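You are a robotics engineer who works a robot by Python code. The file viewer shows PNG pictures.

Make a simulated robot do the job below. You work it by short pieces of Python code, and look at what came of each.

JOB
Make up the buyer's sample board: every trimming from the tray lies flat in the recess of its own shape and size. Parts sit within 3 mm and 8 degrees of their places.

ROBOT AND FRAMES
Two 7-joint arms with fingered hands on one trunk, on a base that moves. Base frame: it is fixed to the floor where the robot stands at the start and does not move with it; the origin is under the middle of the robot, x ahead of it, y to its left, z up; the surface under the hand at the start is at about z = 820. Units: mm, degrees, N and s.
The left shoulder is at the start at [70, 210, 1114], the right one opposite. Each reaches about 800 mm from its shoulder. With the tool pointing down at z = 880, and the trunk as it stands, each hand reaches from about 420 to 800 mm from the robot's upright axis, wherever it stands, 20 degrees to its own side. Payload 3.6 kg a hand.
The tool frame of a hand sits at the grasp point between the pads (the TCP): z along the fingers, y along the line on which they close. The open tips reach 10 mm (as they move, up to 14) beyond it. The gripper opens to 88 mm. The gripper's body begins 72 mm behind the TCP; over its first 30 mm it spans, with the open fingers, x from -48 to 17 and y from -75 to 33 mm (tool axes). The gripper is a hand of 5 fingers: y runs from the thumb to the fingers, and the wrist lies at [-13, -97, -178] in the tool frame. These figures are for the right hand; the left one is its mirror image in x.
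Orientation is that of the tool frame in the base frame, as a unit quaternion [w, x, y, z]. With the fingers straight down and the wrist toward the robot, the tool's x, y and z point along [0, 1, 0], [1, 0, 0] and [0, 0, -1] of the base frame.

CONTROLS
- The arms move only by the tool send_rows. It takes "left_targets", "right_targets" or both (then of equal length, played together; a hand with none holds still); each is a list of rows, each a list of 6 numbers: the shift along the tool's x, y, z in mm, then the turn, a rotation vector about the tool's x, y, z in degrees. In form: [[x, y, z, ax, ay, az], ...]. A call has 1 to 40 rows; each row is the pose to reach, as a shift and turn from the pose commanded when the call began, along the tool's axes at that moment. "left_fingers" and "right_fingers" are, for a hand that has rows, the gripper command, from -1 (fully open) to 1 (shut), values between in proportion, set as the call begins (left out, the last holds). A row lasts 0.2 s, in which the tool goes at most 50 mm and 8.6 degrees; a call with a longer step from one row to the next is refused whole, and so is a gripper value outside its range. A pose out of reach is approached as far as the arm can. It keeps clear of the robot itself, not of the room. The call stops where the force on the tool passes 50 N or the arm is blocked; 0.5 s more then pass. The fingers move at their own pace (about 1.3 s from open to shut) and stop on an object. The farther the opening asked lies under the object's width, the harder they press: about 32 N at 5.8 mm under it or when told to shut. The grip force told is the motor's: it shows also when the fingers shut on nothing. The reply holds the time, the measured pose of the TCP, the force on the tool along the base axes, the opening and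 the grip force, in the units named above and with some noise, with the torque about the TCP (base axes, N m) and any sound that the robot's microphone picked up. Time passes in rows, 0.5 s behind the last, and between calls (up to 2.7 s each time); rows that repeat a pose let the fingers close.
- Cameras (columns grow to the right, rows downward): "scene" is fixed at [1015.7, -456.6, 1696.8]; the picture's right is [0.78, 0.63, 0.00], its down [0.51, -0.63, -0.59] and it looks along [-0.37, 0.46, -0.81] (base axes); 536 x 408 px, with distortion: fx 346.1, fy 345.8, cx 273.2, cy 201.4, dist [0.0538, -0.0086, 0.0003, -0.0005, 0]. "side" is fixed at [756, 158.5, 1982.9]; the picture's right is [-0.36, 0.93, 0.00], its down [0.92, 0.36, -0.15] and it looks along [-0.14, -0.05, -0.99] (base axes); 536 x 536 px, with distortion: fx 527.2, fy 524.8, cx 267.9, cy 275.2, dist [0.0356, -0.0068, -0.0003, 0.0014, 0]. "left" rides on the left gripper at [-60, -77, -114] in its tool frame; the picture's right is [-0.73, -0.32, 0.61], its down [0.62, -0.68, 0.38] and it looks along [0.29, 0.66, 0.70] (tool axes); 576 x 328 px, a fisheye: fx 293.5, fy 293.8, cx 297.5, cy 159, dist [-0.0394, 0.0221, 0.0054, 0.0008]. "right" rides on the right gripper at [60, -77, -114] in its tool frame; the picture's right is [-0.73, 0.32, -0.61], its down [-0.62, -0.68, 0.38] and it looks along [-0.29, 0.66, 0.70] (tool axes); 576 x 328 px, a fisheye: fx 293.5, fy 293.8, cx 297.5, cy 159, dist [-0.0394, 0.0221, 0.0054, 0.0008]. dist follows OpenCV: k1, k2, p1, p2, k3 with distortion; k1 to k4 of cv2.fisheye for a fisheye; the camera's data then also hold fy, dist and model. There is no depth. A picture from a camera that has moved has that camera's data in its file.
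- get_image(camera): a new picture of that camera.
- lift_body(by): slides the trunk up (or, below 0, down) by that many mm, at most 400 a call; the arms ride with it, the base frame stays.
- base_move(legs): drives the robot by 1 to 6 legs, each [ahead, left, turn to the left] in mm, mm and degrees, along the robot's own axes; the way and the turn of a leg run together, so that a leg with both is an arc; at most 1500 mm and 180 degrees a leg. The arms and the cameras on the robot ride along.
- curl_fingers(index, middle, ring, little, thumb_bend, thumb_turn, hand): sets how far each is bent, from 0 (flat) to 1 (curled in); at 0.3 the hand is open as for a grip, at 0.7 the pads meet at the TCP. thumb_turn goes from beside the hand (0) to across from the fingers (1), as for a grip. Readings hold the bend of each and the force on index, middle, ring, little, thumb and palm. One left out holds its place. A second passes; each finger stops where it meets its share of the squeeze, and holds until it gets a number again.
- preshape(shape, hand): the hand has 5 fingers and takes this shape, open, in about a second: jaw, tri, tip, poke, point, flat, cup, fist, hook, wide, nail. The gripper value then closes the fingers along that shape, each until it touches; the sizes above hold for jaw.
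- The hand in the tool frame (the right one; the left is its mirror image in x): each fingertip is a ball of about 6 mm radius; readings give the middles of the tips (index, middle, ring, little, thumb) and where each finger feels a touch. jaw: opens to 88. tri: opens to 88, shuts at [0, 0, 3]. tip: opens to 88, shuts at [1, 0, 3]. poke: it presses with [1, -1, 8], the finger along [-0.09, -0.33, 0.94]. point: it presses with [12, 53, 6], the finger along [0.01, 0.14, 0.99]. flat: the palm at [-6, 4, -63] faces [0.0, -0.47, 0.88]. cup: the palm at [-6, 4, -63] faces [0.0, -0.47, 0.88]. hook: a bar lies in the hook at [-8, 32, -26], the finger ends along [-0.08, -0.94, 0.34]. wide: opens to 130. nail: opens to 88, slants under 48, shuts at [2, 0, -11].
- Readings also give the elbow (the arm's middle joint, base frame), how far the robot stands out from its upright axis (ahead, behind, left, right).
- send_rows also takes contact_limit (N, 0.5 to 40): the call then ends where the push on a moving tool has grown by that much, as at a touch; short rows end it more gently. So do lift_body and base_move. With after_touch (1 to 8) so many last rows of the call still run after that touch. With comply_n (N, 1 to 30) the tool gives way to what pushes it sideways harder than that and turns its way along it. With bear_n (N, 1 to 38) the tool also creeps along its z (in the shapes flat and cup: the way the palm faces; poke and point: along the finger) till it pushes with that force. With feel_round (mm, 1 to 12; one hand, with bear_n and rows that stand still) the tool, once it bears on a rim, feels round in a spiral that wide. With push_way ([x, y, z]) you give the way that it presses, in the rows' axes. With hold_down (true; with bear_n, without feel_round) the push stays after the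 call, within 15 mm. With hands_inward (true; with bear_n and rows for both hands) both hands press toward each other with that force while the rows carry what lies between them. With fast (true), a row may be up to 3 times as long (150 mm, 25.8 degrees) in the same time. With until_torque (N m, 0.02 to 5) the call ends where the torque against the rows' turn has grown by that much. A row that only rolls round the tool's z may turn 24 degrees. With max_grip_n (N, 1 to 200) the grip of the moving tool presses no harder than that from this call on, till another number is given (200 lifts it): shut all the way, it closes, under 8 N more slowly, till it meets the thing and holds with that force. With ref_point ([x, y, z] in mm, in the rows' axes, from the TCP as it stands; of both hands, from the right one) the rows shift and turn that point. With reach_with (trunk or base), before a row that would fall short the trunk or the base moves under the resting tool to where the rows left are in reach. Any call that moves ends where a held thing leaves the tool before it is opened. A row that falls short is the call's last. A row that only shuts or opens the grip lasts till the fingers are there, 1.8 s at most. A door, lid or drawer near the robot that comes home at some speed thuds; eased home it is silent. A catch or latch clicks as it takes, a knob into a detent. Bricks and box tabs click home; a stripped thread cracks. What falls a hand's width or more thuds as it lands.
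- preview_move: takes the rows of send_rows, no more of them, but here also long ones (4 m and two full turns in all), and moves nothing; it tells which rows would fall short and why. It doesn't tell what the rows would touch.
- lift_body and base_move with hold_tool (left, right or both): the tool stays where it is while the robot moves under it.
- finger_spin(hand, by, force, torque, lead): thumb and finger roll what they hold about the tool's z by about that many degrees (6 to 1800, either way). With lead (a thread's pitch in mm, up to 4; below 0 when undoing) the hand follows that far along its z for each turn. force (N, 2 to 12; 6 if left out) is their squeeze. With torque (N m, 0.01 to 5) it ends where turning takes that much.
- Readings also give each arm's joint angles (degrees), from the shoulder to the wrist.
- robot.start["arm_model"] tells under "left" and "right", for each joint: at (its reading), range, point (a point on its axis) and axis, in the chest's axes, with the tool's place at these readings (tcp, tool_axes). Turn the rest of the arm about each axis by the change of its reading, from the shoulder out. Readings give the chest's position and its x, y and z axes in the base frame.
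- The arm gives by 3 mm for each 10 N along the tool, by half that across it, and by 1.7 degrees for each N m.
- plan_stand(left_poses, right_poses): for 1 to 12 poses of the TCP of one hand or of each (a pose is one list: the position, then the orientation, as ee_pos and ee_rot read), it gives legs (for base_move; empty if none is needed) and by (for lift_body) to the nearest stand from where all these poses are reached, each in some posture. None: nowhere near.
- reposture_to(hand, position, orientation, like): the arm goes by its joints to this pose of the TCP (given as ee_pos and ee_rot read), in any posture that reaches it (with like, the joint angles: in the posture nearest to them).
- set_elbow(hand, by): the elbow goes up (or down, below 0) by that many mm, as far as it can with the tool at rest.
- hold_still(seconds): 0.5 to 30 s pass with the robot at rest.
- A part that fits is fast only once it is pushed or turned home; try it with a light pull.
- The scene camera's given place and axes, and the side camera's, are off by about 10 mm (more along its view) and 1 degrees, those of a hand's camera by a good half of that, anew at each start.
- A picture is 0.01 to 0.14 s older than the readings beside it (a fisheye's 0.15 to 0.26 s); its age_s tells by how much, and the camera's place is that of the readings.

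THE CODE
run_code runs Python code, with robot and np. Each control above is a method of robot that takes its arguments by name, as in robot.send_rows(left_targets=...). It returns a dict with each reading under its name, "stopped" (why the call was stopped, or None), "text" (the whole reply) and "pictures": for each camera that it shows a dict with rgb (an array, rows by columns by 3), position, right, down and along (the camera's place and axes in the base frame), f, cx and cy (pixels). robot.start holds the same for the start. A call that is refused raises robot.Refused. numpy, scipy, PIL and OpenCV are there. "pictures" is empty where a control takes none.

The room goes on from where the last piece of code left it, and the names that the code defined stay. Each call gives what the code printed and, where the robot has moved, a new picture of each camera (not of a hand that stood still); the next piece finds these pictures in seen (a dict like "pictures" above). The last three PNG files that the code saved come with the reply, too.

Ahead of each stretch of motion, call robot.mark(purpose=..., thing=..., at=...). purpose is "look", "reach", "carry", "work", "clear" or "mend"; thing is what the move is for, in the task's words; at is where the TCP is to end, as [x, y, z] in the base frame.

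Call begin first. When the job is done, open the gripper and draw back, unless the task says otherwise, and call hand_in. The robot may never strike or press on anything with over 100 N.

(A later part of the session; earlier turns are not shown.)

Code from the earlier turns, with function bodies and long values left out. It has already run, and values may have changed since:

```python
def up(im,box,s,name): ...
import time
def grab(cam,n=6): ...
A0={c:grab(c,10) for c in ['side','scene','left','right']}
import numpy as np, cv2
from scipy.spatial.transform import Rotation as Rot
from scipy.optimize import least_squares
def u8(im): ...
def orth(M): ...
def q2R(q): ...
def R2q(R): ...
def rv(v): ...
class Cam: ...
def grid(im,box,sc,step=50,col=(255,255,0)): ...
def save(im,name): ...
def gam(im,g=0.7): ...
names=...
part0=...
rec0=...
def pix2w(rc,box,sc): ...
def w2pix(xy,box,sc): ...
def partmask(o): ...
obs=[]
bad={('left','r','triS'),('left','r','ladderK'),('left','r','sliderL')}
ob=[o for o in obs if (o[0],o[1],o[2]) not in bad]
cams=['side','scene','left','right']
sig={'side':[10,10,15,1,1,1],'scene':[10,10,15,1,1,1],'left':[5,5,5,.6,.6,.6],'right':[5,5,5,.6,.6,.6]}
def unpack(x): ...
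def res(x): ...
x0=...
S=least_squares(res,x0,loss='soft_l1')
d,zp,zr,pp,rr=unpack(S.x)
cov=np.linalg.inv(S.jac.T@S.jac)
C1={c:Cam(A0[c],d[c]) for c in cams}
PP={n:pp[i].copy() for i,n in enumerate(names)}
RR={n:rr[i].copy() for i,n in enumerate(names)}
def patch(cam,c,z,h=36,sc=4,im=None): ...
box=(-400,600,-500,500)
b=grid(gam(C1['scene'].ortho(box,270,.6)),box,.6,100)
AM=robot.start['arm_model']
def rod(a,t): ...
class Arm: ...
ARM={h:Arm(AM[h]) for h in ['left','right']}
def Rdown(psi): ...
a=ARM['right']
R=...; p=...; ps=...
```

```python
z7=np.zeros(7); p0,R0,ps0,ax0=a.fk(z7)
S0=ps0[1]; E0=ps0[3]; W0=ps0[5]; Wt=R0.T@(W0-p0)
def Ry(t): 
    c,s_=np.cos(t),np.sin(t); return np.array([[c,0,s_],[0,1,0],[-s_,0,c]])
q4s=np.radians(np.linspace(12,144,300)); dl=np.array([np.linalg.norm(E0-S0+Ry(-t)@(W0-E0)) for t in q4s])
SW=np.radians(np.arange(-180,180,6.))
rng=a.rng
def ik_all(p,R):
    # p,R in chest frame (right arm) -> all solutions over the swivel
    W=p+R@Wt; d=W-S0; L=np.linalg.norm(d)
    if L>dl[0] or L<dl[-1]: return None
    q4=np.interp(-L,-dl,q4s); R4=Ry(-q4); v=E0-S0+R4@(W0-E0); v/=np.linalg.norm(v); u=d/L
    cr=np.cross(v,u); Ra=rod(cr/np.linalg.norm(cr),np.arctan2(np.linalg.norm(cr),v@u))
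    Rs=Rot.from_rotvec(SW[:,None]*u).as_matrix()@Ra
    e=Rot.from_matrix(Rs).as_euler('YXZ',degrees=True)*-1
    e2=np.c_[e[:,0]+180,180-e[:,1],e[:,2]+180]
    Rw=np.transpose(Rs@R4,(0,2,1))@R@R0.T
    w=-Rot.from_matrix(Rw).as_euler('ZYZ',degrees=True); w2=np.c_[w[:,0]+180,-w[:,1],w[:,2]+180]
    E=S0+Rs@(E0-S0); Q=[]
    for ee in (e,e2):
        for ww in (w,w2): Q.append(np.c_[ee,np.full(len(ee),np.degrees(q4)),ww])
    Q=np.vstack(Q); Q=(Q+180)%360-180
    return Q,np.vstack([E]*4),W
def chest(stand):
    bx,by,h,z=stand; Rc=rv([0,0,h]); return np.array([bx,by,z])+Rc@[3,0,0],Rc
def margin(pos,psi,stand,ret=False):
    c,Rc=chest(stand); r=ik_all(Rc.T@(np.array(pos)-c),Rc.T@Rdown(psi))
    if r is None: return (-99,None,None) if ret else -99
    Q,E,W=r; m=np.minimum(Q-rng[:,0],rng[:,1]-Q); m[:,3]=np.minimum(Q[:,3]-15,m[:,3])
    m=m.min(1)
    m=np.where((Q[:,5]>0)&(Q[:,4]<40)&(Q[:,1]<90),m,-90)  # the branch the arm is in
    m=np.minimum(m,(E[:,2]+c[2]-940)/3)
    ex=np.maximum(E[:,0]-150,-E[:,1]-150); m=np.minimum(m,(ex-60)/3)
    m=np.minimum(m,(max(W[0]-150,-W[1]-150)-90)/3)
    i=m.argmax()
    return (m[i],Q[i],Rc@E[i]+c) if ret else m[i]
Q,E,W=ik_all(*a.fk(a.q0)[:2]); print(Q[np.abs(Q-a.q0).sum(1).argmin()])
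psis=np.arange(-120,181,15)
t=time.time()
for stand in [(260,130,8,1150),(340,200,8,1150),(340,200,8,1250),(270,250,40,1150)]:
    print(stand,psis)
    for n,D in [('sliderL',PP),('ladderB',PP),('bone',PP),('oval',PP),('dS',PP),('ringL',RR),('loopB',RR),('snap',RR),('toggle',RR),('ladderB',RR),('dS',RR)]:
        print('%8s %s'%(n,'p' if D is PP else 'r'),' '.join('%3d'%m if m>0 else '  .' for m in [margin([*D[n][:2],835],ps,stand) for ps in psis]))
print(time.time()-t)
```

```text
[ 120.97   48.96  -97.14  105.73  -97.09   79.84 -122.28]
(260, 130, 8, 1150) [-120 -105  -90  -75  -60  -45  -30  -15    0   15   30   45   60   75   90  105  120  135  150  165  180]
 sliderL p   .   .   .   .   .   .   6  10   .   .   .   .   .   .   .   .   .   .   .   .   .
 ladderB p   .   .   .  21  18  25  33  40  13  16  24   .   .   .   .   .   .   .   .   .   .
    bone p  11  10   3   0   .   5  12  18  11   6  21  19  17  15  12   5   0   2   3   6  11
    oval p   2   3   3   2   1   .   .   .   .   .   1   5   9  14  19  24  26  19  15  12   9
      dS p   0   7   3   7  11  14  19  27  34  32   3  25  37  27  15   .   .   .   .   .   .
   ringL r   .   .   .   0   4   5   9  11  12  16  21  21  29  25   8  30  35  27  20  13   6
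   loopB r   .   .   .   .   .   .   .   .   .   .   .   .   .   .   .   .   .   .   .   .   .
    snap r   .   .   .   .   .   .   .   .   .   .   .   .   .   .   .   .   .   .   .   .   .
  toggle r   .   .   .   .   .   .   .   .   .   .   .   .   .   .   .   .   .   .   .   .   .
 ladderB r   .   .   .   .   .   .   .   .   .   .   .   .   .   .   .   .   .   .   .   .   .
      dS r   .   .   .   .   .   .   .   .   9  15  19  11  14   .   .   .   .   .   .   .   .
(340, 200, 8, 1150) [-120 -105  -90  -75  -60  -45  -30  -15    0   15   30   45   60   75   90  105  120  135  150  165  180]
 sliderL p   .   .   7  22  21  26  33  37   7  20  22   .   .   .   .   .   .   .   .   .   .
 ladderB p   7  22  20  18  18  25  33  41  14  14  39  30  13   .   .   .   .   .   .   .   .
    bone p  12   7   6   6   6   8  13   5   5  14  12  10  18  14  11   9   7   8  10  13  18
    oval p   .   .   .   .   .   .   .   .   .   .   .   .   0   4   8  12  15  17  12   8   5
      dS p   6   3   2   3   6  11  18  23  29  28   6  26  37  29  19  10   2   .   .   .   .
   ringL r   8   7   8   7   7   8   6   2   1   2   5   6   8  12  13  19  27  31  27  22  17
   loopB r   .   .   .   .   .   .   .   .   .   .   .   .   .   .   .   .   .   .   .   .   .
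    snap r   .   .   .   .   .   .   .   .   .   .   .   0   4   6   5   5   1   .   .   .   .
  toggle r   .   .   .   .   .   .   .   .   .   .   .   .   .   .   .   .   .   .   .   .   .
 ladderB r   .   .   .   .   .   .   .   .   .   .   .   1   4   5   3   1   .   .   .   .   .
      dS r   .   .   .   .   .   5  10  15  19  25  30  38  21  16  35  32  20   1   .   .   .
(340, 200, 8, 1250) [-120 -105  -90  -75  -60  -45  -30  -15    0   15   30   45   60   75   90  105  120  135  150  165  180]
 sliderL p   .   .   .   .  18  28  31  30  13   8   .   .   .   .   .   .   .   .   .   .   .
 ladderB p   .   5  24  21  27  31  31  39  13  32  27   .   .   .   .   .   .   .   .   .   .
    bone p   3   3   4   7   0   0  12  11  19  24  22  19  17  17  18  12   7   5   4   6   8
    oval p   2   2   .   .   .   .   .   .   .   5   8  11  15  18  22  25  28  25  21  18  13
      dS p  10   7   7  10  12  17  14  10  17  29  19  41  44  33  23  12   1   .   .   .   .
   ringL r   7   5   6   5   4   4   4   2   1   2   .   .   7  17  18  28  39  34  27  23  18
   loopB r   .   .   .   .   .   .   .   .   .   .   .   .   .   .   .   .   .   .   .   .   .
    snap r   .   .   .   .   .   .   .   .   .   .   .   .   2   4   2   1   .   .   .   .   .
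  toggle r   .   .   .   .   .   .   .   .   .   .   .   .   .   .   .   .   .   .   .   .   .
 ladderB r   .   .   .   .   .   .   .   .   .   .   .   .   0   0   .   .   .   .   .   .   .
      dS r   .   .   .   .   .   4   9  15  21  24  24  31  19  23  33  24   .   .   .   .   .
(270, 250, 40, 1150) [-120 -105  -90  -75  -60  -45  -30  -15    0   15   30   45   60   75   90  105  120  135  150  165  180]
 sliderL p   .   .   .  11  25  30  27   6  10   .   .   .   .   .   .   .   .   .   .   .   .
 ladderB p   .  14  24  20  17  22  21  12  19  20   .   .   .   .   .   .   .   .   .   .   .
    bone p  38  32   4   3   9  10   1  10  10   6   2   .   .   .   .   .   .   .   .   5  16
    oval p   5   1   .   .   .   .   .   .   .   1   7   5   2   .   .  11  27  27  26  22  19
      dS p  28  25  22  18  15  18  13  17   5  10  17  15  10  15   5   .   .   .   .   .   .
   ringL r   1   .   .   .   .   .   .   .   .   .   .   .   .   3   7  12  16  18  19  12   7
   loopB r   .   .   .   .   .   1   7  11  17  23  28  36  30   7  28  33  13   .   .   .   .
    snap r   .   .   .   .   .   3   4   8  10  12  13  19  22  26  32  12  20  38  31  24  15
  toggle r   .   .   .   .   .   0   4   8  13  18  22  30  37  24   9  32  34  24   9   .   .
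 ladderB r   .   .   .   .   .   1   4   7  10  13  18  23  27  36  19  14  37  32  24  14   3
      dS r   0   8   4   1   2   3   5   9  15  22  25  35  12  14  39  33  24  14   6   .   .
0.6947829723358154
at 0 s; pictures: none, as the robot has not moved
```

```python
def margin(pos,psi,stand,br=1,ret=False):
    c,Rc=chest(stand); r=ik_all(Rc.T@(np.array(pos)-c),Rc.T@Rdown(psi))
    if r is None: return (-99,None,None) if ret else -99
    Q,E,W=r; m=np.minimum(Q-rng[:,0],rng[:,1]-Q); m[:,3]=np.minimum(Q[:,3]-15,m[:,3])
    m=m.min(1)
    m=np.where((Q[:,5]*br>0)&(Q[:,1]<90),m,-90)
    m=np.minimum(m,(E[:,2]+c[2]-940)/3)
    ex=np.maximum(E[:,0]-150,-E[:,1]-150); m=np.minimum(m,(ex-60)/3)
    m=np.minimum(m,(max(W[0]-150,-W[1]-150)-90)/3)
    i=m.argmax()
    return (m[i],Q[i],Rc@E[i]+c) if ret else m[i]
stand=(290,200,30,1200)
for br in (1,-1):
  for n,D in [('trap',PP),('pull',RR)]:
    for ps in range(-90,136,22):
        m,q,e=margin([*D[n][:2],835],ps,stand,br,True); print(br,n,ps,round(m),None if q is None else (q.round(0),e.round(0)))
```

```text
1 trap -90 26 (array([  82.,    3.,  117.,   93.,   77.,   31., -143.]), array([ 737.,  166., 1145.]))
1 trap -68 21 (array([ 90.,   7., 125., 100., 119.,  21., 151.]), array([ 748.,  150., 1181.]))
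1 trap -46 23 (array([ 72.,   1., 111., 104., 141.,  48., 131.]), array([ 721.,  169., 1094.]))
1 trap -24 18 (array([ 93.,  19., 128., 104., 146.,  49.,  77.]), array([ 762.,   89., 1199.]))
1 trap -2 19 (array([ 94.,  26., 128., 100., 136.,  61.,  60.]), array([ 764.,   49., 1202.]))
1 trap 20 17 (array([ -30.,   41.,   47.,   92., -116.,   62.,  155.]), array([ 487., -181., 1001.]))
1 trap 42 25 (array([-40.,  55.,  41.,  82., -87.,  56., 128.]), array([ 514., -218., 1065.]))
1 trap 64 20 (array([-46.,  70.,  30.,  70., -58.,  59.,  97.]), array([ 563., -225., 1119.]))
1 trap 86 16 (array([ 35.,  88., -78.,  57., -24.,  65.,  63.]), array([ 633., -198., 1172.]))
1 trap 108 2 (array([  82.,   78., -135.,   44.,  -17.,   79.,   43.]), array([ 675., -161., 1167.]))
1 trap 130 -8 (array([  83.,   67., -153.,   34.,   -9.,   89.,   22.]), array([ 707., -121., 1157.]))
1 pull -90 -1 (array([  95.,   -9., -145.,   64.,  -55.,   82.,   -4.]), array([ 683.,  261., 1204.]))
1 pull -68 3 (array([  98.,   -9., -144.,   74.,  -69.,   78.,  -12.]), array([ 684.,  259., 1219.]))
1 pull -46 5 (array([  99.,   -4., -139.,   85.,  -87.,   76.,  -18.]), array([ 698.,  242., 1224.]))
1 pull -24 6 (array([  98.,    1., -137.,   95., -106.,   75.,  -26.]), array([ 715.,  218., 1223.]))
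1 pull -2 9 (array([  97.,    8., -135.,  104., -124.,   72.,  -37.]), array([ 733.,  186., 1219.]))
1 pull 20 13 (array([  93.,   20., -130.,  109., -141.,   68.,  -57.]), array([ 754.,  131., 1195.]))
1 pull 42 14 (array([  91.,   28., -129.,  111., -150.,   54.,  -76.]), array([ 762.,   89., 1188.]))
1 pull 64 20 (array([  60.,   41.,  -89.,  109., -144.,   52., -133.]), array([ 734.,    5., 1076.]))
1 pull 86 22 (array([  85.,   38., -120.,  104., -123.,   25., -150.]), array([ 762.,   35., 1165.]))
1 pull 108 26 (array([  86.,   36., -119.,   95.,  -74.,   25.,  146.]), array([ 762.,   45., 1166.]))
1 pull 130 37 (array([  80.,   34., -110.,   85.,  -58.,   43.,  111.]), array([ 759.,   59., 1143.]))
-1 trap -90 26 (array([  82.,    3.,  117.,   93., -103.,  -31.,   37.]), array([ 737.,  166., 1145.]))
-1 trap -68 25 (array([ 82.,   2., 118., 100., -63., -29., -19.]), array([ 735.,  169., 1143.]))
-1 trap -46 28 (array([ 80.,   5., 118., 104., -38., -42., -60.]), array([ 738.,  157., 1135.]))
-1 trap -24 24 (array([ 86.,  14., 123., 104., -33., -54., -93.]), array([ 755.,  115., 1161.]))
-1 trap -2 25 (array([-41.,  47.,  42., 100.,  48., -53.,  17.]), array([ 477., -208., 1037.]))
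-1 trap 20 27 (array([-38.,  47.,  44.,  92.,  69., -54., -20.]), array([ 486., -205., 1034.]))
-1 trap 42 25 (array([-40.,  55.,  41.,  82.,  93., -56., -52.]), array([ 514., -218., 1065.]))
-1 trap 64 20 (array([-46.,  70.,  30.,  70., 122., -59., -83.]), array([ 563., -225., 1119.]))
-1 trap 86 14 (array([ -10.,   86.,  -27.,   57.,  150.,  -67., -114.]), array([ 626., -201., 1162.]))
-1 trap 108 1 (array([  82.,   78., -135.,   44.,  163.,  -79., -137.]), array([ 675., -161., 1167.]))
-1 trap 130 -8 (array([  83.,   67., -153.,   34.,  171.,  -89., -158.]), array([ 707., -121., 1157.]))
-1 pull -90 -3 (array([  97.,  -12., -150.,   64.,  130.,  -80.,  174.]), array([ 675.,  270., 1211.]))
-1 pull -68 3 (array([  98.,   -9., -144.,   74.,  111.,  -78.,  168.]), array([ 684.,  259., 1219.]))
-1 pull -46 5 (array([  99.,   -4., -139.,   85.,   93.,  -76.,  162.]), array([ 698.,  242., 1224.]))
-1 pull -24 6 (array([  98.,    1., -137.,   95.,   74.,  -75.,  154.]), array([ 715.,  218., 1223.]))
-1 pull -2 9 (array([  97.,    8., -135.,  104.,   56.,  -72.,  143.]), array([ 733.,  186., 1219.]))
-1 pull 20 13 (array([  93.,   20., -130.,  109.,   39.,  -68.,  123.]), array([ 754.,  131., 1195.]))
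-1 pull 42 24 (array([  87.,   30., -123.,  111.,   29.,  -57.,   98.]), array([ 762.,   75., 1168.]))
-1 pull 64 35 (array([  79.,   39., -112.,  109.,   35.,  -43.,   64.]), array([ 757.,   29., 1139.]))
-1 pull 86 40 (array([  74.,   42., -105.,  104.,   59.,  -33.,   19.]), array([ 752.,   14., 1126.]))
-1 pull 108 43 (array([  75.,   39., -104.,   95.,   95.,  -34.,  -31.]), array([ 754.,   26., 1129.]))
-1 pull 130 37 (array([  80.,   34., -110.,   85.,  122.,  -43.,  -69.]), array([ 759.,   59., 1143.]))
at 0 s; pictures: none, as the robot has not moved
```

```python
box=(100,900,-600,600)
save(np.vstack([grid(gam(C1[c].ortho(box,0,.8)),box,.8,100) for c in ['right','left']]),'a.png')
B=4.3
# ref angle in the tray, in the recess, symmetry, pinch options (angle from the ref axis, penalty)
SP={'hex':(4,B+30,60,[(30+60*k,0) for k in range(3)]),'ringL':(0,0,15,[(15*k,0) for k in range(12)]),'sliderL':(-16,B+90,180,[(90,0)]),
'ladderB':(92,B,360,[(90,0),(0,2)]),'toggle':(65,B,180,[(90,0)]),'dS':(-109,B,360,[(0,0),(90,6)]),'trap':(0,B,360,[(0,0),(90,2)]),
'triL':(80,B+60,120,[(0,0),(120,0),(240,0)]),'sliderS':(-10,B+90,180,[(90,0),(0,3)]),'ringS':(0,0,15,[(15*k,0) for k in range(12)]),
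'loopB':(103,B+90,180,[(90,0),(0,5)]),'ghook':(-41,B,360,[(90,0),(0,2)]),'triS':(2,B,120,[(0,0),(120,0),(240,0)]),'snap':(-143,B-90,360,[(90,0)]),
'pull':(17,B-90,360,[(90,0)]),'bone':(55,B+90,180,[(90,0)]),'rectO':(115,B+90,180,[(90,0)]),'dL':(-103,B-90,360,[(0,0),(90,8)]),'ladderK':(-158,B-90,360,[(90,0),(0,4)]),'oval':(55,B+90,180,[(90,0)])}
wrap=lambda x:(x+180)%360-180
def opts(n):
    t0,t1,sym,ps=SP[n]; o=[]
    for al,pen in ps:
        for fl in (0,180):
            p1=wrap(t0+al+fl)
            if not -100<p1<130: continue
            for k in range(360//sym):
                p2=wrap(t1+k*sym+al+fl)
                if -100<p2<150 and abs(p2-p1)<150: o.append((p1,p2,pen))
    return o
def margin(pos,psi,stand,ret=False):
    c,Rc=chest(stand); r=ik_all(Rc.T@(np.array(pos)-c),Rc.T@Rdown(psi))
    if r is None: return (-99,None,None) if ret else -99
    Q,E,W=r; m=np.minimum(Q-rng[:,0],rng[:,1]-Q); m[:,3]=np.minimum(Q[:,3]-18,m[:,3])
    m=m.min(1)
    m=np.where((Q[:,5]<-8)&(Q[:,1]<80)&(Q[:,2]<-20),m,-90)
    m=np.minimum(m,(E[:,2]+c[2]-940)/3)
    ex=np.maximum(E[:,0]-150,-E[:,1]-150); m=np.minimum(m,(ex-60)/3)
    m=np.minimum(m,(max(W[0]-150,-W[1]-150)-70)/3)
    i=m.argmax()
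    return (m[i],Q[i],Rc@E[i]+c) if ret else m[i]
def best(n,s1,s2=None):
    s2=s2 or s1; c1={};c2={};bb=(-100,0,0,0,0)
    for p1,p2,pen in opts(n):
        if n.startswith('ring') and (p1%30 or p2%30): continue
        if p1 not in c1: c1[p1]=margin([*PP[n][:2],850],p1,s1)
        if p2 not in c2: c2[p2]=margin([*RR[n],850],p2,s2)
        v=min(c1[p1],c2[p2],25)-pen-abs(p2-p1)/50
        if v>bb[0]: bb=(v,p1,p2,c1[p1],c2[p2])
    return bb
t=time.time(); out=[]
for h in (8,20,32):
  for by in (120,180,240,300):
    for dd in (225,170,120):
      for z in (1115,1200,1280):
        st=(505-0.14*by-dd,by,h,z); v=np.array([best(n,st)[0] for n in names]); out.append((np.clip(v,-5,12).sum(),(v>3).sum(),st,[n for n,x in zip(names,v) if x<=3]))
out.sort(key=lambda o:-o[0]); print(time.time()-t)
for o in out[:20]: print(o)
```

```text
12.81949234008789
(np.float64(72.58360230253447), np.int64(10), (293.0, 300, 8, 1280), ['sliderL', 'ladderB', 'toggle', 'loopB', 'snap', 'pull', 'bone', 'rectO', 'dL', 'ladderK'])
(np.float64(68.89952620457957), np.int64(10), (343.0, 300, 8, 1280), ['sliderL', 'ladderB', 'loopB', 'ghook', 'snap', 'pull', 'bone', 'rectO', 'dL', 'ladderK'])
(np.float64(56.21358771080999), np.int64(9), (351.4, 240, 8, 1280), ['sliderL', 'ladderB', 'toggle', 'loopB', 'snap', 'pull', 'bone', 'rectO', 'dL', 'ladderK', 'oval'])
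(np.float64(55.14997411520734), np.int64(10), (238.0, 300, 8, 1280), ['hex', 'ringL', 'sliderL', 'ladderB', 'toggle', 'dS', 'loopB', 'pull', 'bone', 'rectO'])
(np.float64(49.676537295841285), np.int64(9), (301.4, 240, 8, 1280), ['sliderL', 'ladderB', 'toggle', 'loopB', 'snap', 'pull', 'bone', 'rectO', 'dL', 'ladderK', 'oval'])
(np.float64(48.22293201477852), np.int64(9), (359.8, 180, 8, 1280), ['sliderL', 'ladderB', 'toggle', 'loopB', 'triS', 'snap', 'bone', 'rectO', 'dL', 'ladderK', 'oval'])
(np.float64(47.345185746697936), np.int64(9), (309.8, 180, 8, 1200), ['sliderL', 'ladderB', 'toggle', 'loopB', 'triS', 'snap', 'bone', 'rectO', 'dL', 'ladderK', 'oval'])
(np.float64(46.41399026977538), np.int64(8), (293.0, 300, 8, 1200), ['sliderL', 'ladderB', 'loopB', 'ghook', 'triS', 'snap', 'pull', 'bone', 'rectO', 'dL', 'ladderK', 'oval'])
(np.float64(42.358714504109905), np.int64(9), (309.8, 180, 20, 1280), ['sliderL', 'ladderB', 'toggle', 'loopB', 'ghook', 'snap', 'bone', 'rectO', 'dL', 'ladderK', 'oval'])
(np.float64(39.159694040193386), np.int64(8), (246.39999999999998, 240, 8, 1200), ['sliderL', 'ladderB', 'toggle', 'dS', 'loopB', 'snap', 'pull', 'bone', 'rectO', 'dL', 'ladderK', 'oval'])
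(np.float64(38.84954644413147), np.int64(9), (309.8, 180, 8, 1280), ['sliderL', 'ladderB', 'toggle', 'dS', 'loopB', 'snap', 'bone', 'rectO', 'dL', 'ladderK', 'oval'])
(np.float64(36.266893367848525), np.int64(8), (301.4, 240, 20, 1280), ['sliderL', 'ladderB', 'trap', 'loopB', 'ghook', 'snap', 'pull', 'bone', 'rectO', 'dL', 'ladderK', 'oval'])
(np.float64(35.99784876577736), np.int64(8), (238.0, 300, 8, 1200), ['sliderL', 'ladderB', 'toggle', 'dS', 'loopB', 'snap', 'pull', 'bone', 'rectO', 'dL', 'ladderK', 'oval'])
(np.float64(35.88762230694676), np.int64(8), (318.2, 120, 20, 1280), ['sliderL', 'ladderB', 'toggle', 'loopB', 'triS', 'snap', 'pull', 'bone', 'rectO', 'dL', 'ladderK', 'oval'])
(np.float64(35.02346243925622), np.int64(7), (343.0, 300, 8, 1200), ['sliderL', 'ladderB', 'trap', 'loopB', 'ghook', 'triS', 'snap', 'pull', 'bone', 'rectO', 'dL', 'ladderK', 'oval'])
(np.float64(34.40437965186633), np.int64(8), (263.2, 120, 20, 1280), ['sliderL', 'ladderB', 'toggle', 'dS', 'loopB', 'triS', 'snap', 'bone', 'rectO', 'dL', 'ladderK', 'oval'])
(np.float64(33.873928049289304), np.int64(8), (246.39999999999998, 240, 20, 1280), ['sliderL', 'ladderB', 'toggle', 'dS', 'loopB', 'snap', 'pull', 'bone', 'rectO', 'dL', 'ladderK', 'oval'])
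(np.float64(33.56636738132689), np.int64(9), (246.39999999999998, 240, 8, 1280), ['hex', 'sliderL', 'ladderB', 'toggle', 'dS', 'loopB', 'snap', 'pull', 'bone', 'rectO', 'ladderK'])
(np.float64(31.82867478667295), np.int64(9), (351.4, 240, 8, 1200), ['sliderL', 'ladderB', 'loopB', 'ghook', 'snap', 'pull', 'bone', 'rectO', 'dL', 'ladderK', 'oval'])
(np.float64(31.826788351662692), np.int64(8), (301.4, 240, 8, 1200), ['sliderL', 'ladderB', 'toggle', 'loopB', 'ghook', 'snap', 'pull', 'bone', 'rectO', 'dL', 'ladderK', 'oval'])
at 0 s; pictures: a.png
```

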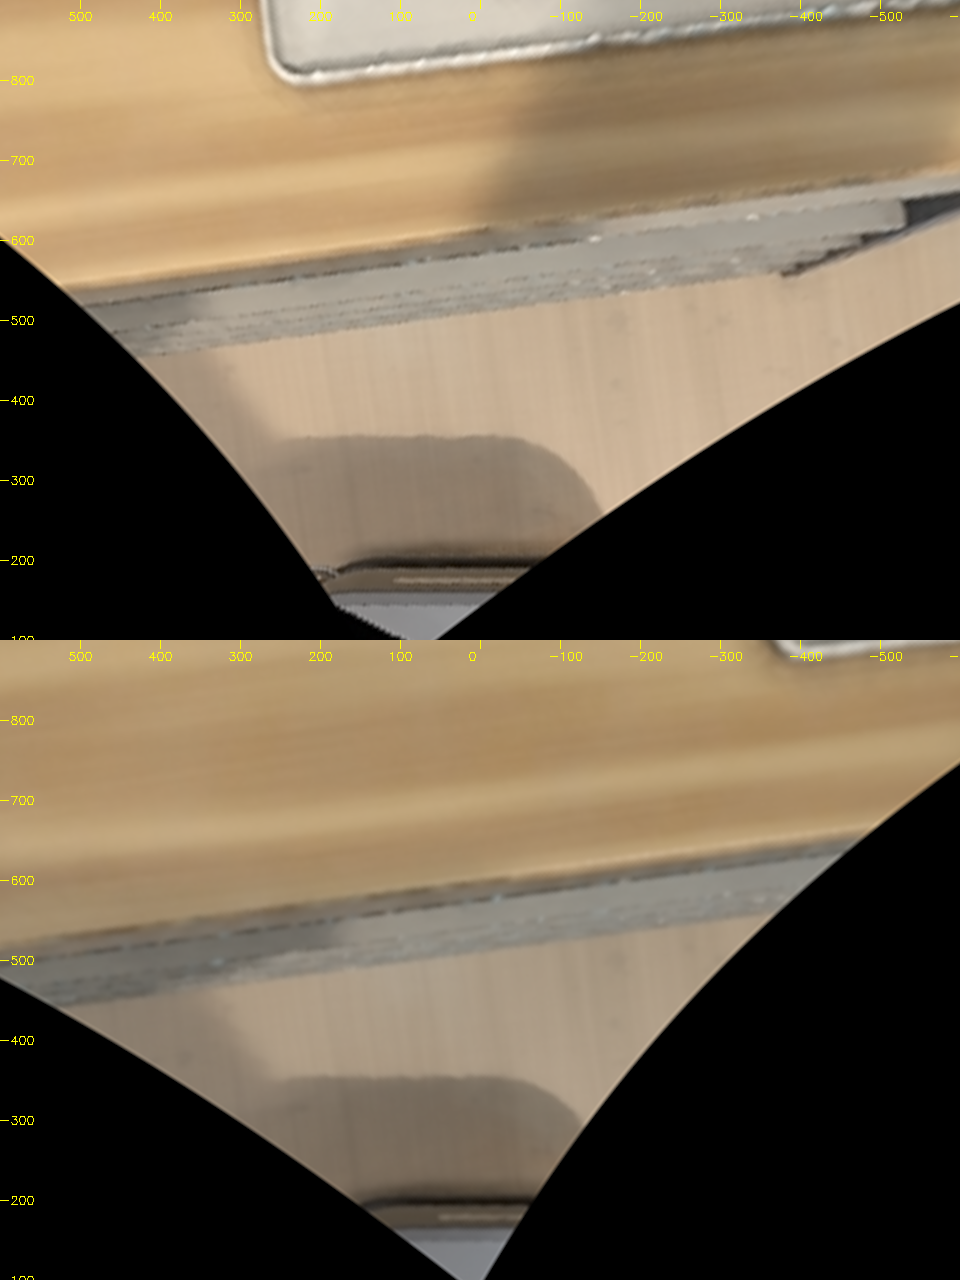

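```python
def margin(pos,psi,stand,ret=False):
    c,Rc=chest(stand); r=ik_all(Rc.T@(np.array(pos)-c),Rc.T@Rdown(psi))
    if r is None: return (-99,None,None) if ret else -99
    Q,E,W=r; m=np.minimum(Q-rng[:,0],rng[:,1]-Q); m[:,3]=np.minimum(Q[:,3]-15,m[:,3])
    m=m.min(1)
    m=np.where((Q[:,5]*BR>8)&(Q[:,1]<82),m,-90)
    m=np.minimum(m,(E[:,2]+c[2]-930)/3)
    ex=np.maximum(E[:,0]-150,-E[:,1]-150); m=np.minimum(m,(ex-40)/3)
    m=np.minimum(m,(max(W[0]-150,-W[1]-150)-70)/3)
    i=m.argmax()
    return (m[i],Q[i],Rc@E[i]+c) if ret else m[i]
SP['sliderL']=(-16,B+90,180,[(90,0),(0,4)])
def mkstand(by,h,z,gap=35):
    t=np.radians(h-8); dd=120*(abs(np.cos(t))+abs(np.sin(t)))+100+gap
    return (round(505-0.14*by-dd/np.cos(np.radians(8))),by,h,z)
t=time.time(); RES={}
for BR in (1,-1):
  for h in (8,23,38,53,68,83,98):
    for by in (-100,-25,50,125,200,275,350):
      for z in (1115,1190,1265,1340):
        st=mkstand(by,h,z); RES[(BR,st)]=np.array([best(n,st)[0] for n in names])
print(time.time()-t)
for br in (1,-1):
  out=sorted([(np.clip(v,-3,10).sum().round(),int((v>2).sum()),k,[n for n,x in zip(names,v) if x<=2]) for k,v in RES.items() if k[0]==br],key=lambda o:-o[0])
  for o in out[:10]: print(o)
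for i,n in enumerate(names):
    k=max(RES,key=lambda k:RES[k][i]); print(n,k,RES[k][i].round())
```

```text
54.27343273162842
(np.float64(155.0), 17, (1, (165, 275, 38, 1190)), ['sliderL', 'ladderB', 'pull'])
(np.float64(147.0), 17, (1, (165, 275, 38, 1115)), ['sliderL', 'ladderB', 'pull'])
(np.float64(143.0), 16, (1, (169, 200, 53, 1190)), ['sliderL', 'ladderB', 'pull', 'oval'])
(np.float64(129.0), 15, (1, (159, 275, 53, 1115)), ['sliderL', 'ladderB', 'pull', 'rectO', 'dL'])
(np.float64(129.0), 16, (1, (159, 275, 53, 1190)), ['sliderL', 'ladderB', 'pull', 'dL'])
(np.float64(128.0), 15, (1, (175, 200, 38, 1190)), ['sliderL', 'ladderB', 'toggle', 'loopB', 'pull'])
(np.float64(128.0), 16, (1, (175, 200, 68, 1190)), ['sliderL', 'ladderB', 'pull', 'dL'])
(np.float64(126.0), 15, (1, (169, 200, 53, 1115)), ['sliderL', 'ladderB', 'pull', 'dL', 'oval'])
(np.float64(125.0), 15, (1, (182, 275, 23, 1115)), ['sliderL', 'ladderB', 'toggle', 'loopB', 'pull'])
(np.float64(125.0), 15, (1, (175, 200, 38, 1115)), ['sliderL', 'ladderB', 'loopB', 'pull', 'oval'])
(np.float64(161.0), 17, (-1, (165, 275, 38, 1190)), ['sliderL', 'ladderB', 'pull'])
(np.float64(148.0), 16, (-1, (175, 200, 68, 1265)), ['sliderL', 'ladderB', 'pull', 'dL'])
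(np.float64(147.0), 17, (-1, (165, 275, 38, 1115)), ['sliderL', 'ladderB', 'pull'])
(np.float64(144.0), 16, (-1, (169, 200, 53, 1190)), ['sliderL', 'ladderB', 'pull', 'dL'])
(np.float64(142.0), 16, (-1, (169, 200, 53, 1265)), ['sliderL', 'ladderB', 'loopB', 'pull'])
(np.float64(142.0), 16, (-1, (203, 125, 83, 1340)), ['ringL', 'sliderL', 'ladderB', 'pull'])
(np.float64(140.0), 16, (-1, (186, 125, 68, 1265)), ['sliderL', 'ladderB', 'loopB', 'pull'])
(np.float64(134.0), 15, (-1, (240, 50, 98, 1340)), ['sliderL', 'ladderB', 'pull', 'rectO', 'dL'])
(np.float64(133.0), 16, (-1, (159, 275, 53, 1190)), ['sliderL', 'ladderB', 'pull', 'dL'])
(np.float64(133.0), 16, (-1, (175, 200, 68, 1190)), ['sliderL', 'ladderB', 'pull', 'dL'])
hex (1, (207, -25, 38, 1265)) 24.0
ringL (1, (234, -100, 23, 1115)) 25.0
sliderL (1, (261, -100, 98, 1265)) 19.0
ladderB (-1, (240, 50, 98, 1190)) -6.0
toggle (1, (171, 350, 23, 1115)) 23.0
dS (1, (175, 200, 38, 1115)) 17.0
trap (1, (209, 275, 8, 1190)) 25.0
triL (1, (186, 125, 38, 1265)) 25.0
sliderS (-1, (203, 125, 23, 1340)) 23.0
ringS (1, (219, 200, 8, 1115)) 25.0
loopB (1, (159, 275, 53, 1190)) 25.0
ghook (1, (230, 125, 8, 1340)) 24.0
triS (1, (171, 350, 23, 1340)) 25.0
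snap (-1, (180, 125, 53, 1340)) 20.0
pull (1, (201, -25, 53, 1265)) 18.0
bone (1, (182, 275, 23, 1115)) 24.0
rectO (-1, (230, 125, 8, 1340)) 25.0
dL (1, (219, 200, 8, 1265)) 25.0
ladderK (1, (171, 350, 23, 1190)) 24.0
oval (-1, (171, 350, 23, 1340)) 24.0
at 0 s; pictures: none, as the robot has not moved
```

```python
BR=1; out=[]
n17=[n for n in names if n not in('sliderL','ladderB','pull')]
for h in (30,34,38,42,46):
  for by in (230,255,280,305):
    for z in (1150,1175,1200):
        st=mkstand(by,h,z); v=np.array([best(n,st)[0] for n in n17]); out.append((np.clip(v,-3,12).sum().round(),v.min().round(1),st))
out.sort(key=lambda o:-o[0]); print(out[:8])
st=out[0][2]
for n in n17:
    b=best(n,st); m1=margin([*PP[n][:2],850],b[1],st,True); m2=margin([*RR[n],850],b[2],st,True)
    print('%8s'%n,np.round(b),m1[1].round(),m1[2].round(),m2[1].round())
def tri(views):
    M=np.zeros((3,3)); b=np.zeros(3)
    for cam,uv in views:
        d=cam.ray(uv); Pm=np.eye(3)-np.outer(d,d); M+=Pm; b+=Pm@cam.p
    X=np.linalg.solve(M,b); return X,[np.linalg.norm(cam.proj(X)-uv).round(1) for cam,uv in views]
for z in (900,1000,1100,1200,1300,1400):
    X=C1['scene'].hit([208,338],z); print(X,C1['right'].proj(X),C1['side'].proj(X))
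```

```text
[(np.float64(197.0), np.float64(6.3), (167, 280, 34, 1150)), (np.float64(197.0), np.float64(7.3), (167, 280, 34, 1175)), (np.float64(194.0), np.float64(3.7), (167, 255, 38, 1150)), (np.float64(194.0), np.float64(7.1), (164, 280, 38, 1175)), (np.float64(194.0), np.float64(5.4), (165, 255, 42, 1175)), (np.float64(192.0), np.float64(6.5), (164, 280, 38, 1150)), (np.float64(191.0), np.float64(5.5), (167, 255, 38, 1175)), (np.float64(189.0), np.float64(1.2), (165, 255, 42, 1200))]
     hex [ 24. -26.   4.  28.  25.] [  82.   66. -109.   43. -103.   42. -128.] [ 615.    4. 1120.] [  97.   72. -122.  105. -135.   55.  -96.]
   ringL [ 17. -30.  90.  20.  30.] [  83.   71. -119.   35.  -84.   36. -142.] [ 603.  -18. 1121.] [-22.  78.   7. 113. -81.  51. 135.]
  toggle [ 23. -25.  94.  35.  29.] [ 88.  17. 112.  80. 120.  43. 124.] [ 643.  210. 1131.] [  87.   20. -116.   44.  -39.   44.  122.]
      dS [ 14. -19.  94.  33.  23.] [ 90.  29. 114.  71. 118.  45. 113.] [ 651.  144. 1138.] [  89.   44. -123.   42.  -24.   58.   94.]
    trap [21.  0.  4. 26. 21.] [ 96.  47. 121.  60. 109.  54.  91.] [ 636.   52. 1154.] [  98.   43. -125.   94. -128.   60.  -80.]
    triL [ 23. -40.  64.  36.  27.] [ 88.  18. 111.  90. 122.  42. 128.] [ 645.  201. 1129.] [  93.   45. -117.   95. -112.   32. -145.]
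 sliderS [ 20. -10.  94.  28.  39.] [ 96.  12. 117. 100. 132.  53.  89.] [ 637.  233. 1170.] [  85.   70. -106.   95.  -63.   42.  128.]
   ringS [ 24. -30.  30.  32.  34.] [ 89.  46. 115.  67. 118.  47. 113.] [ 637.   56. 1133.] [  80.   67.  -99.  100. -129.   47. -124.]
   loopB [17. 13.  4. 22. 17.] [112.  26. 124. 106. 121.  59.  52.] [ 639.  156. 1234.] [  87.    4. -126.   32.  -97.   52. -108.]
   ghook [23. 49. 94. 24. 29.] [142.  50. 123.  97.  73.  49.  33.] [ 584.    3. 1280.] [  82.   77. -104.  112.  -78.   38.  143.]
    triS [19.  2.  4. 29. 19.] [138.  50. 118.  98. 107.  40.  47.] [ 590.    9. 1273.] [  96.   29. -122.   83. -122.   62.  -80.]
    snap [ 13. -53.   4.  34.  14.] [ 91.  32. 113.  95. 127.  43. 119.] [ 650.  129. 1141.] [ 105.    8. -133.   94. -113.   66.  -54.]
    bone [ 24. -35.   4.  40.  25.] [127.  59. 107.  87. 116.  40.  76.] [ 592.  -21. 1224.] [  89.   25. -116.   60. -117.   56.  -97.]
   rectO [18. 25.  4. 19. 19.] [150.  64.  95.  83.  81.  62.  41.] [ 550.  -65. 1240.] [ 102.   78. -128.  121. -143.   62.  -87.]
      dL [11. 77. 94. 11. 16.] [155.  66. 107.  74.  40.  70.  27.] [ 547.  -69. 1237.] [ 103.   59. -130.  109.  -77.   25.  156.]
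 ladderK [ 14. -68.   4.  15.  26.] [ 146.   41.  128.  129. -147.   33.    9.] [ 579.   39. 1317.] [  91.   39. -116.   74. -122.   55.  -96.]
    oval [  6. -35.   4.   7.  30.] [ 75.  -7. 111. 137. 152.  72. 109.] [ 581.  317. 1059.] [  85.   65. -105.   86. -128.   51. -110.]
[ 792.02 -379.61  900.  ] [352.02 186.8 ] [ 18.47 278.01]
[ 821.52 -387.37 1000.  ] [400.6  157.22] [-17.57 282.91]
[ 851.01 -395.14 1100.  ] [451.55 124.32] [-62.2  288.98]
[ 880.5 -402.9 1200. ] [500.74  90.64] [-118.93  296.67]
[ 910.   -410.66 1300.  ] [545.47  58.43] [-193.47  306.77]
[ 939.49 -418.43 1400.  ] [585.37  28.63] [-295.61  320.6 ]
at 0 s; pictures: none, as the robot has not moved
```

```python
def rows_from(p0,R0_,poses):
    return [[*map(float,R0_.T@(np.array(p)-p0)),*map(float,Rot.from_matrix(R0_.T@R).as_rotvec(degrees=True))] for p,R in poses]
def to_cur(stand,p,psi):
    Rc=rv([0,0,stand[2]]); q=Rc.T@(np.array(p,float)-[stand[0],stand[1],0]); q[2]-=stand[3]-1115
    return q,Rdown(psi-stand[2])
pS=np.array(robot.start['right_ee_pos']); RS=q2R(robot.start['right_ee_rot'])
def prev(stand,seq):
    r=robot.preview_move(right_targets=rows_from(pS,RS,[to_cur(stand,p,ps) for p,ps in seq])); return r
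st=(167,280,34,1175)
def seq_for(n,p1,p2):
    a_=[*PP[n][:2]]; b_=[*RR[n]]
    return [([*a_,880],p1),([*a_,822],p1),([*a_,880],p1),([*b_,880],p2),([*b_,830],p2),([*b_,880],p2)]
t=time.time()
r=prev(st,seq_for('trap',0,4)); print(r)
for n in n17:
    b=best(n,st); print(n,b[1],b[2],prev(st,seq_for(n,b[1],b[2]))['text'][:400])
print(time.time()-t)
```

```text
{'stopped': None, 'text': 'right hand would fall short: row 1, 2, 3 (row 1: joint 7 at its end (1 is at the shoulder); short by 62.0 mm and 2.0 degrees; another posture of the arm reaches the last pose; with reach_with the robot looks for a place from which the rows are in reach)\nright fingertips at the last pose, as now bent (base frame): [[637.0, -286.0, 818.0], [631.0, -298.0, 817.0], [624.0, -311.0, 820.0], [615.0, -321.0, 836.0], [548.0, -241.0, 819.0]]', 'right hand would fall short': 'row 1, 2, 3 (row 1: joint 7 at its end (1 is at the shoulder); short by 62.0 mm and 2.0 degrees; another posture of the arm reaches the last pose; with reach_with the robot looks for a place from which the rows are in reach)', 'right fingertips at the last pose, as now bent (base frame)': [[637.0, -286.0, 818.0], [631.0, -298.0, 817.0], [624.0, -311.0, 820.0], [615.0, -321.0, 836.0], [548.0, -241.0, 819.0]], 'pictures': {}}
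hex -26 4.2999999999999545 every row is in reach
right fingertips at the last pose, as now bent (base frame): [[562.0, -429.0, 818.0], [556.0, -442.0, 817.0], [549.0, -454.0, 820.0], [541.0, -464.0, 836.0], [473.0, -385.0, 819.0]]
ringL -30 30 every row is in reach
right fingertips at the last pose, as now bent (base frame): [[444.0, -342.0, 818.0], [444.0, -356.0, 817.0], [443.0, -370.0, 820.0], [440.0, -383.0, 836.0], [345.0, -340.0, 819.0]]
toggle -25 94.29999999999995 right hand would fall short: row 4, 5, 6 (row 4: joint 7 at its end (1 is at the shoulder); short by 173.0 mm and 35.0 degrees; another posture of the arm reaches the last pose; with reach_with the robot looks for a place from which the rows are in reach)
right fingertips at the last pose, as now bent (base frame): [[690.0, -79.0, 818.0], [703.0, -85.0, 817.0], [715.0, -92.0, 820.0], [726.0, -100.
dS -19 94.30000000000001 right hand would fall short: row 4, 5, 6 (row 4: joint 7 at its end (1 is at the shoulder); short by 272.0 mm and 73.0 degrees; another posture of the arm reaches the last pose; with reach_with the robot looks for a place from which the rows are in reach)
right fingertips at the last pose, as now bent (base frame): [[635.0, -325.0, 818.0], [647.0, -331.0, 817.0], [660.0, -338.0, 820.0], [670.0, -3
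trap 0 4.300000000000011 right hand would fall short: row 1, 2, 3 (row 1: joint 7 at its end (1 is at the shoulder); short by 62.0 mm and 2.0 degrees; another posture of the arm reaches the last pose; with reach_with the robot looks for a place from which the rows are in reach)
right fingertips at the last pose, as now bent (base frame): [[637.0, -286.0, 818.0], [631.0, -298.0, 817.0], [624.0, -310.0, 820.0], [616.0, -321
triL -40 64.29999999999995 right hand would fall short: row 1, 2, 3, 4 (row 1: joint 3, 6 at its end (1 is at the shoulder); short by 347.0 mm and 42.0 degrees; another posture of the arm reaches the last pose; with reach_with the robot looks for a place from which the rows are in reach)
right fingertips at the last pose, as now bent (base frame): [[615.0, -136.0, 818.0], [623.0, -147.0, 817.0], [630.0, -159.0, 820.0], [635
sliderS -10 94.30000000000001 right hand would fall short: row 4, 5, 6 (row 4: joint 7 at its end (1 is at the shoulder); short by 157.0 mm and 50.0 degrees; another posture of the arm reaches the last pose; with reach_with the robot looks for a place from which the rows are in reach)
right fingertips at the last pose, as now bent (base frame): [[514.0, -260.0, 818.0], [527.0, -266.0, 817.0], [539.0, -273.0, 820.0], [549.0, -2
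ringS -30 30 right hand would fall short: row 1 (row 1: joint 3, 6 at its end (1 is at the shoulder); short by 487.0 mm and 42.0 degrees; another posture of the arm reaches the last pose; with reach_with the robot looks for a place from which the rows are in reach)
right fingertips at the last pose, as now bent (base frame): [[604.0, -336.0, 818.0], [604.0, -350.0, 817.0], [603.0, -364.0, 820.0], [601.0, -377.
loopB 13 4.2999999999999545 every row is in reach
right fingertips at the last pose, as now bent (base frame): [[776.0, -176.0, 818.0], [770.0, -188.0, 817.0], [763.0, -200.0, 820.0], [755.0, -211.0, 836.0], [688.0, -131.0, 819.0]]
ghook 49 94.30000000000001 right hand would fall short: row 1, 2, 3, 4, 5, 6 (row 1: joint 7 at its end (1 is at the shoulder); short by 196.0 mm and 5.0 degrees; another posture of the arm reaches the last pose; with reach_with the robot looks for a place from which the rows are in reach)
right fingertips at the last pose, as now bent (base frame): [[456.0, -227.0, 818.0], [468.0, -233.0, 817.0], [480.0, -240.0, 820.0], [4
triS 2 4.300000000000011 every row is in reach
right fingertips at the last pose, as now bent (base frame): [[674.0, -213.0, 818.0], [668.0, -226.0, 817.0], [661.0, -238.0, 820.0], [652.0, -248.0, 836.0], [585.0, -168.0, 819.0]]
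snap -53 4.300000000000011 right hand would fall short: row 1, 2, 3, 4 (row 1: joint 3, 6 at its end (1 is at the shoulder); short by 493.0 mm and 61.0 degrees; another posture of the arm reaches the last pose; with reach_with the robot looks for a place from which the rows are in reach)
right fingertips at the last pose, as now bent (base frame): [[595.0, -77.0, 818.0], [589.0, -89.0, 817.0], [582.0, -101.0, 820.0], [574.0
bone -35 4.2999999999999545 right hand would fall short: row 1, 2, 3, 4 (row 1: joint 3, 6 at its end (1 is at the shoulder); short by 565.0 mm and 50.0 degrees; another posture of the arm reaches the last pose; with reach_with the robot looks for a place from which the rows are in reach)
right fingertips at the last pose, as now bent (base frame): [[737.0, -248.0, 818.0], [731.0, -261.0, 817.0], [724.0, -273.0, 820.0], [716
rectO 25 4.2999999999999545 right hand would fall short: row 1, 2, 3, 4 (row 1: joint 7 at its end (1 is at the shoulder); short by 268.0 mm and 3.0 degrees; another posture of the arm reaches the last pose; with reach_with the robot looks for a place from which the rows are in reach)
right fingertips at the last pose, as now bent (base frame): [[501.0, -396.0, 818.0], [495.0, -409.0, 817.0], [488.0, -421.0, 820.0], [480.0, 
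dL 77 94.30000000000001 right hand would fall short: row 1, 2, 3, 4, 5, 6 (row 1: joint 7 at its end (1 is at the shoulder); short by 367.0 mm and 24.0 degrees; another posture of the arm reaches the last pose; with reach_with the robot looks for a place from which the rows are in reach)
right fingertips at the last pose, as now bent (base frame): [[493.0, -155.0, 818.0], [505.0, -161.0, 817.0], [517.0, -168.0, 820.0], [
ladderK -68 4.300000000000011 right hand would fall short: row 1, 2, 3, 4 (row 1: joint 3, 6 at its end (1 is at the shoulder); short by 405.0 mm and 69.0 degrees; another posture of the arm reaches the last pose; with reach_with the robot looks for a place from which the rows are in reach)
right fingertips at the last pose, as now bent (base frame): [[701.0, -316.0, 818.0], [695.0, -329.0, 817.0], [688.0, -341.0, 820.0], [680
oval -35 4.2999999999999545 right hand would fall short: row 1, 2, 3, 4 (row 1: joint 3, 6 at its end (1 is at the shoulder); short by 326.0 mm and 42.0 degrees; another posture of the arm reaches the last pose; with reach_with the robot looks for a place from which the rows are in reach)
right fingertips at the last pose, as now bent (base frame): [[623.0, -462.0, 818.0], [616.0, -475.0, 817.0], [610.0, -487.0, 820.0], [601
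14.325629949569702
at 0 s; pictures: scene, side
```

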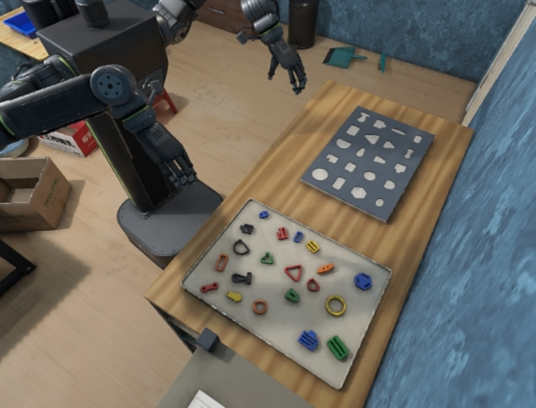

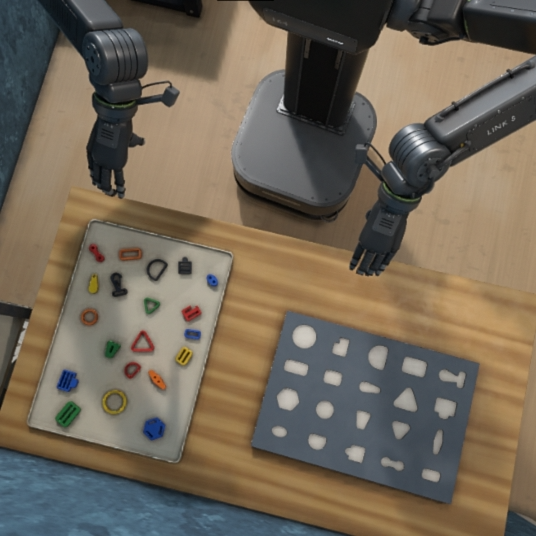

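```python
for uv in [(60,33),(0,222)]: print('right wall',C1['side'].hit(uv,0))
for uv in [(478,82),(330,42)]: print('left wall',C1['scene'].hit(uv,0))
def margin(pos,psi,stand,ret=False):
    c,Rc=chest(stand); r=ik_all(Rc.T@(np.array(pos)-c),Rc.T@Rdown(psi))
    if r is None: return (-99,None,None) if ret else -99
    Q,E,W=r; m=np.minimum(Q-rng[:,0],rng[:,1]-Q); m[:,3]=np.minimum(Q[:,3]-15,m[:,3])
    m=m.min(1)
    m=np.where((Q[:,5]<-8)&(Q[:,0]>45)&(Q[:,0]<135)&(Q[:,2]<-55)&(Q[:,4]>-60),m,-90)
    m=np.minimum(m,(E[:,2]+c[2]-930)/3)
    ex=np.maximum(E[:,0]-150,-E[:,1]-150); m=np.minimum(m,(ex-40)/3)
    m=np.minimum(m,(max(W[0]-150,-W[1]-150)-70)/3)
    i=m.argmax()
    return (m[i],Q[i],Rc@E[i]+c) if ret else m[i]
out=[]
for h in (23,30,38,46,53,60):
  for by in (170,200,230,260,290,320):
    for z in (1115,1150,1190,1230,1270):
        st=mkstand(by,h,z); v=np.array([best(n,st)[0] for n in n17]); out.append((np.clip(v,-3,14).sum().round(),v.min().round(1),st,n17[v.argmin()]))
out.sort(key=lambda o:-o[0])
for o in out[:10]: print(o)
st=out[0][2]
for n in names:
    b=best(n,st); m1=margin([*PP[n][:2],850],b[1],st,True); m2=margin([*RR[n],850],b[2],st,True)
    if m1[1] is not None and m2[1] is not None: print('%8s'%n,np.round(b),m1[1].round(),m1[2].round(),m2[1].round())
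```

```text
right wall [ -159.78 -1106.15     0.  ]
right wall [ 646.08 -991.44    0.  ]
left wall [ 785.35 2359.63    0.  ]
left wall [-421.62 2126.37    0.  ]
(np.float64(222.0), np.float64(7.7), (163, 290, 38, 1150), 'oval')
(np.float64(219.0), np.float64(4.1), (167, 260, 38, 1150), 'oval')
(np.float64(217.0), np.float64(4.6), (166, 230, 46, 1190), 'rectO')
(np.float64(214.0), np.float64(-99.0), (163, 290, 38, 1190), 'ringL')
(np.float64(211.0), np.float64(1.1), (167, 260, 38, 1115), 'oval')
(np.float64(210.0), np.float64(7.2), (170, 290, 30, 1150), 'ladderK')
(np.float64(210.0), np.float64(4.6), (162, 260, 46, 1150), 'rectO')
(np.float64(209.0), np.float64(2.9), (162, 260, 46, 1190), 'ghook')
(np.float64(208.0), np.float64(4.2), (167, 260, 38, 1190), 'loopB')
(np.float64(207.0), np.float64(1.3), (165, 230, 53, 1230), 'rectO')
     hex [ 24. -26.   4.  28.  26.] [  85.   72. -116.   43.   83.  -39.   50.] [ 617.   19. 1126.] [  94.   81. -117.  107.   44.  -55.   81.]
   ringL [ 13. -30.  60.  15.  19.] [  82.   74. -125.   30.  108.  -34.   30.] [ 608.    6. 1119.] [ 60. 102. -90. 125.  72. -26.   8.]
  toggle [ 23. -25.  94.  39.  36.] [ 53.  96. -81.  79.  61. -42.  68.] [ 538.  -75. 1155.] [  85.   31. -107.   53.  128.  -44.  -51.]
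      dS [ 12. -19.  94.  48.  21.] [ 69.  98. -99.  69.  77. -32.  43.] [ 527.  -83. 1151.] [  82.   54. -104.   47.  140.  -60.  -81.]
    trap [19.  0.  4. 33. 19.] [  75.  100. -110.   55.  131.  -28.  -25.] [ 514.  -92. 1147.] [  98.   52. -123.   99.   49.  -62.   99.]
    triL [ 23.  20. 124.  33.  26.] [  88.  109. -114.   71.  123.  -34.  -38.] [ 474. -114. 1141.] [  89.   44. -113.   71.  137.  -55.  -80.]
 sliderS [ 20. -10.  94.  40.  36.] [ 60. 107. -92.  99.  53. -35.  68.] [ 492. -103. 1180.] [ 73.  78. -93.  97. 114. -45. -53.]
   ringS [24.  0. 30. 26. 37.] [ 134.  115. -121.   45.   90.  -52.  -33.] [ 472. -101. 1064.] [  84.   74. -106.  103.   51.  -44.   57.]
   loopB [25. 13.  4. 32. 26.] [ 51. 115. -93. 104.  72. -15.  34.] [ 462. -112. 1214.] [  89.   16. -119.   46.   71.  -55.   80.]
   ghook [23. 49. 94. 27. 24.] [  74.  120. -107.   94.  137.  -36.  -68.] [ 423. -130. 1176.] [  99.   85. -123.  114.  106.  -36.  -42.]
    triS [ 23. -58.  64.  27.  42.] [ 51. 115. -92. 103.  52. -54. 111.] [ 465. -110. 1213.] [  85.   51. -105.   84.   81.  -35.   12.]
    snap [ 11. -53.   4.  29.  12.] [ 47. 118. -99.  92.  57. -34.  99.] [ 451. -112. 1229.] [ 105.   16. -132.  100.   63.  -69.  128.]
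    pull [-100    0    0    0    0] [  87.  119. -118.   59.  136.  -34.  -45.] [ 422. -132. 1143.] [ 104.   51. -131.  113.   47.  -70.  116.]
    bone [ 21. -35.   4.  22.  26.] [  58.  125. -115.   82.   89.  -11.   44.] [ 403. -128. 1220.] [  93.   33. -121.   68.   63.  -55.   87.]
   rectO [13. 25.  4. 13. 17.] [  83.  134. -115.   78.  143.  -42.  -73.] [ 343. -141. 1161.] [ 105.   88. -130.  123.   36.  -62.   89.]
      dL [11. 77. 94. 11. 32.] [  77.  119. -115.   69.  151.  -70. -114.] [ 423. -131. 1166.] [ 77.  72. -98. 112.  93. -38. -23.]
 ladderK [ 15. -68.   4.  16.  25.] [ 51. 124. -98. 127.  44. -65. 134.] [ 424. -118. 1240.] [  95.   46. -122.   79.   57.  -53.   86.]
    oval [  8. -35.   4.   9.  33.] [  53.  125. -101.  135.   26.  -55.  119.] [ 416. -120. 1237.] [  91.   72. -114.   89.   53.  -48.   71.]
at 0 s; pictures: none, as the robot has not moved
```

```python
STA=(163,290,38,1150)
pw=np.array([770,110,995.]); psw=15
m,q,e=margin(pw,psw,STA,True); print(m,q.round(),e.round())
pr,Rr=to_cur(STA,pw,psw); print(pr)
robot.mark(purpose='reach',thing='trimmings in the tray',at=[float(v) for v in pr])
r=robot.reposture_to(hand='right',position=[float(v) for v in pr],orientation=[float(v) for v in R2q(Rr)],like=[float(v) for v in q])
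print(r['text'])
```

```text
23.120060369209227 [ 46. 119. -58. 121.  78. -43.  43.] [ 458. -103. 1249.]
[ 367.5  -515.55  960.  ]
time_s: 4.3
left_ee_pos: [505.9, 238.1, 1074.9]
left_ee_rot: [-0.002, 0.707, 0.707, -0.001]
left_contact_force: [0.3, -0.9, -0.4]
left_moment: [0.03, 0.01, -0.02]
left_grip_width: 87.8
left_grip_force: 0.1
left_shape: jaw
left_bend: [0.3, 0.3, 0.3, 0.3, 0.3, 0.97]
left_finger forces: [0.1, 0.0, 0.0, 0.0, 0.0, 0.1]
left_fingertips: [[-5.6, 49.0, 1.7], [8.7, 50.6, 2.1], [23.4, 50.2, 0.1], [36.2, 48.5, -15.9], [0.1, -49.4, 0.7]]
left_joint angles: [-22.4, 133.5, 31.4, 115.8, 96.0, -50.1, 56.2]
left_elbow: [177.0, 420.1, 1311.0]
right_ee_pos: [368.6, -515.5, 960.5]
right_ee_rot: [-0.002, 0.834, 0.552, 0.001]
right_contact_force: [0.0, 0.3, 0.7]
right_moment: [0.02, 0.01, -0.06]
right_grip_width: 87.9
right_grip_force: 0.1
right_shape: jaw
right_bend: [0.3, 0.3, 0.3, 0.3, 0.3, 0.97]
right_finger forces: [0.0, 0.1, 0.0, 0.0, 0.1, 0.0]
right_fingertips: [[5.6, 49.5, 1.4], [-9.0, 49.9, 3.7], [-22.9, 50.2, 0.2], [-36.9, 47.8, -15.7], [0.3, -50.4, 0.3]]
right_joint angles: [45.7, 119.0, -57.3, 121.1, 78.3, -43.0, 43.1]
right_elbow: [-9.1, -491.9, 1214.4]
trunk travel left (down, up): [-650.0, 290.0]
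robot x, y, heading: [-1.2, -0.0, 0.1]
stands out: [570.0, 267.0, 500.0, 575.0]
chest position: [2.2, -0.7, 1115.1]
chest axes: [[1.0, 0.0, -0.0014], [0.0, 1.0, 0.0006], [0.0014, -0.0006, 1.0]]
at 4 s; pictures: scene, right, side
```

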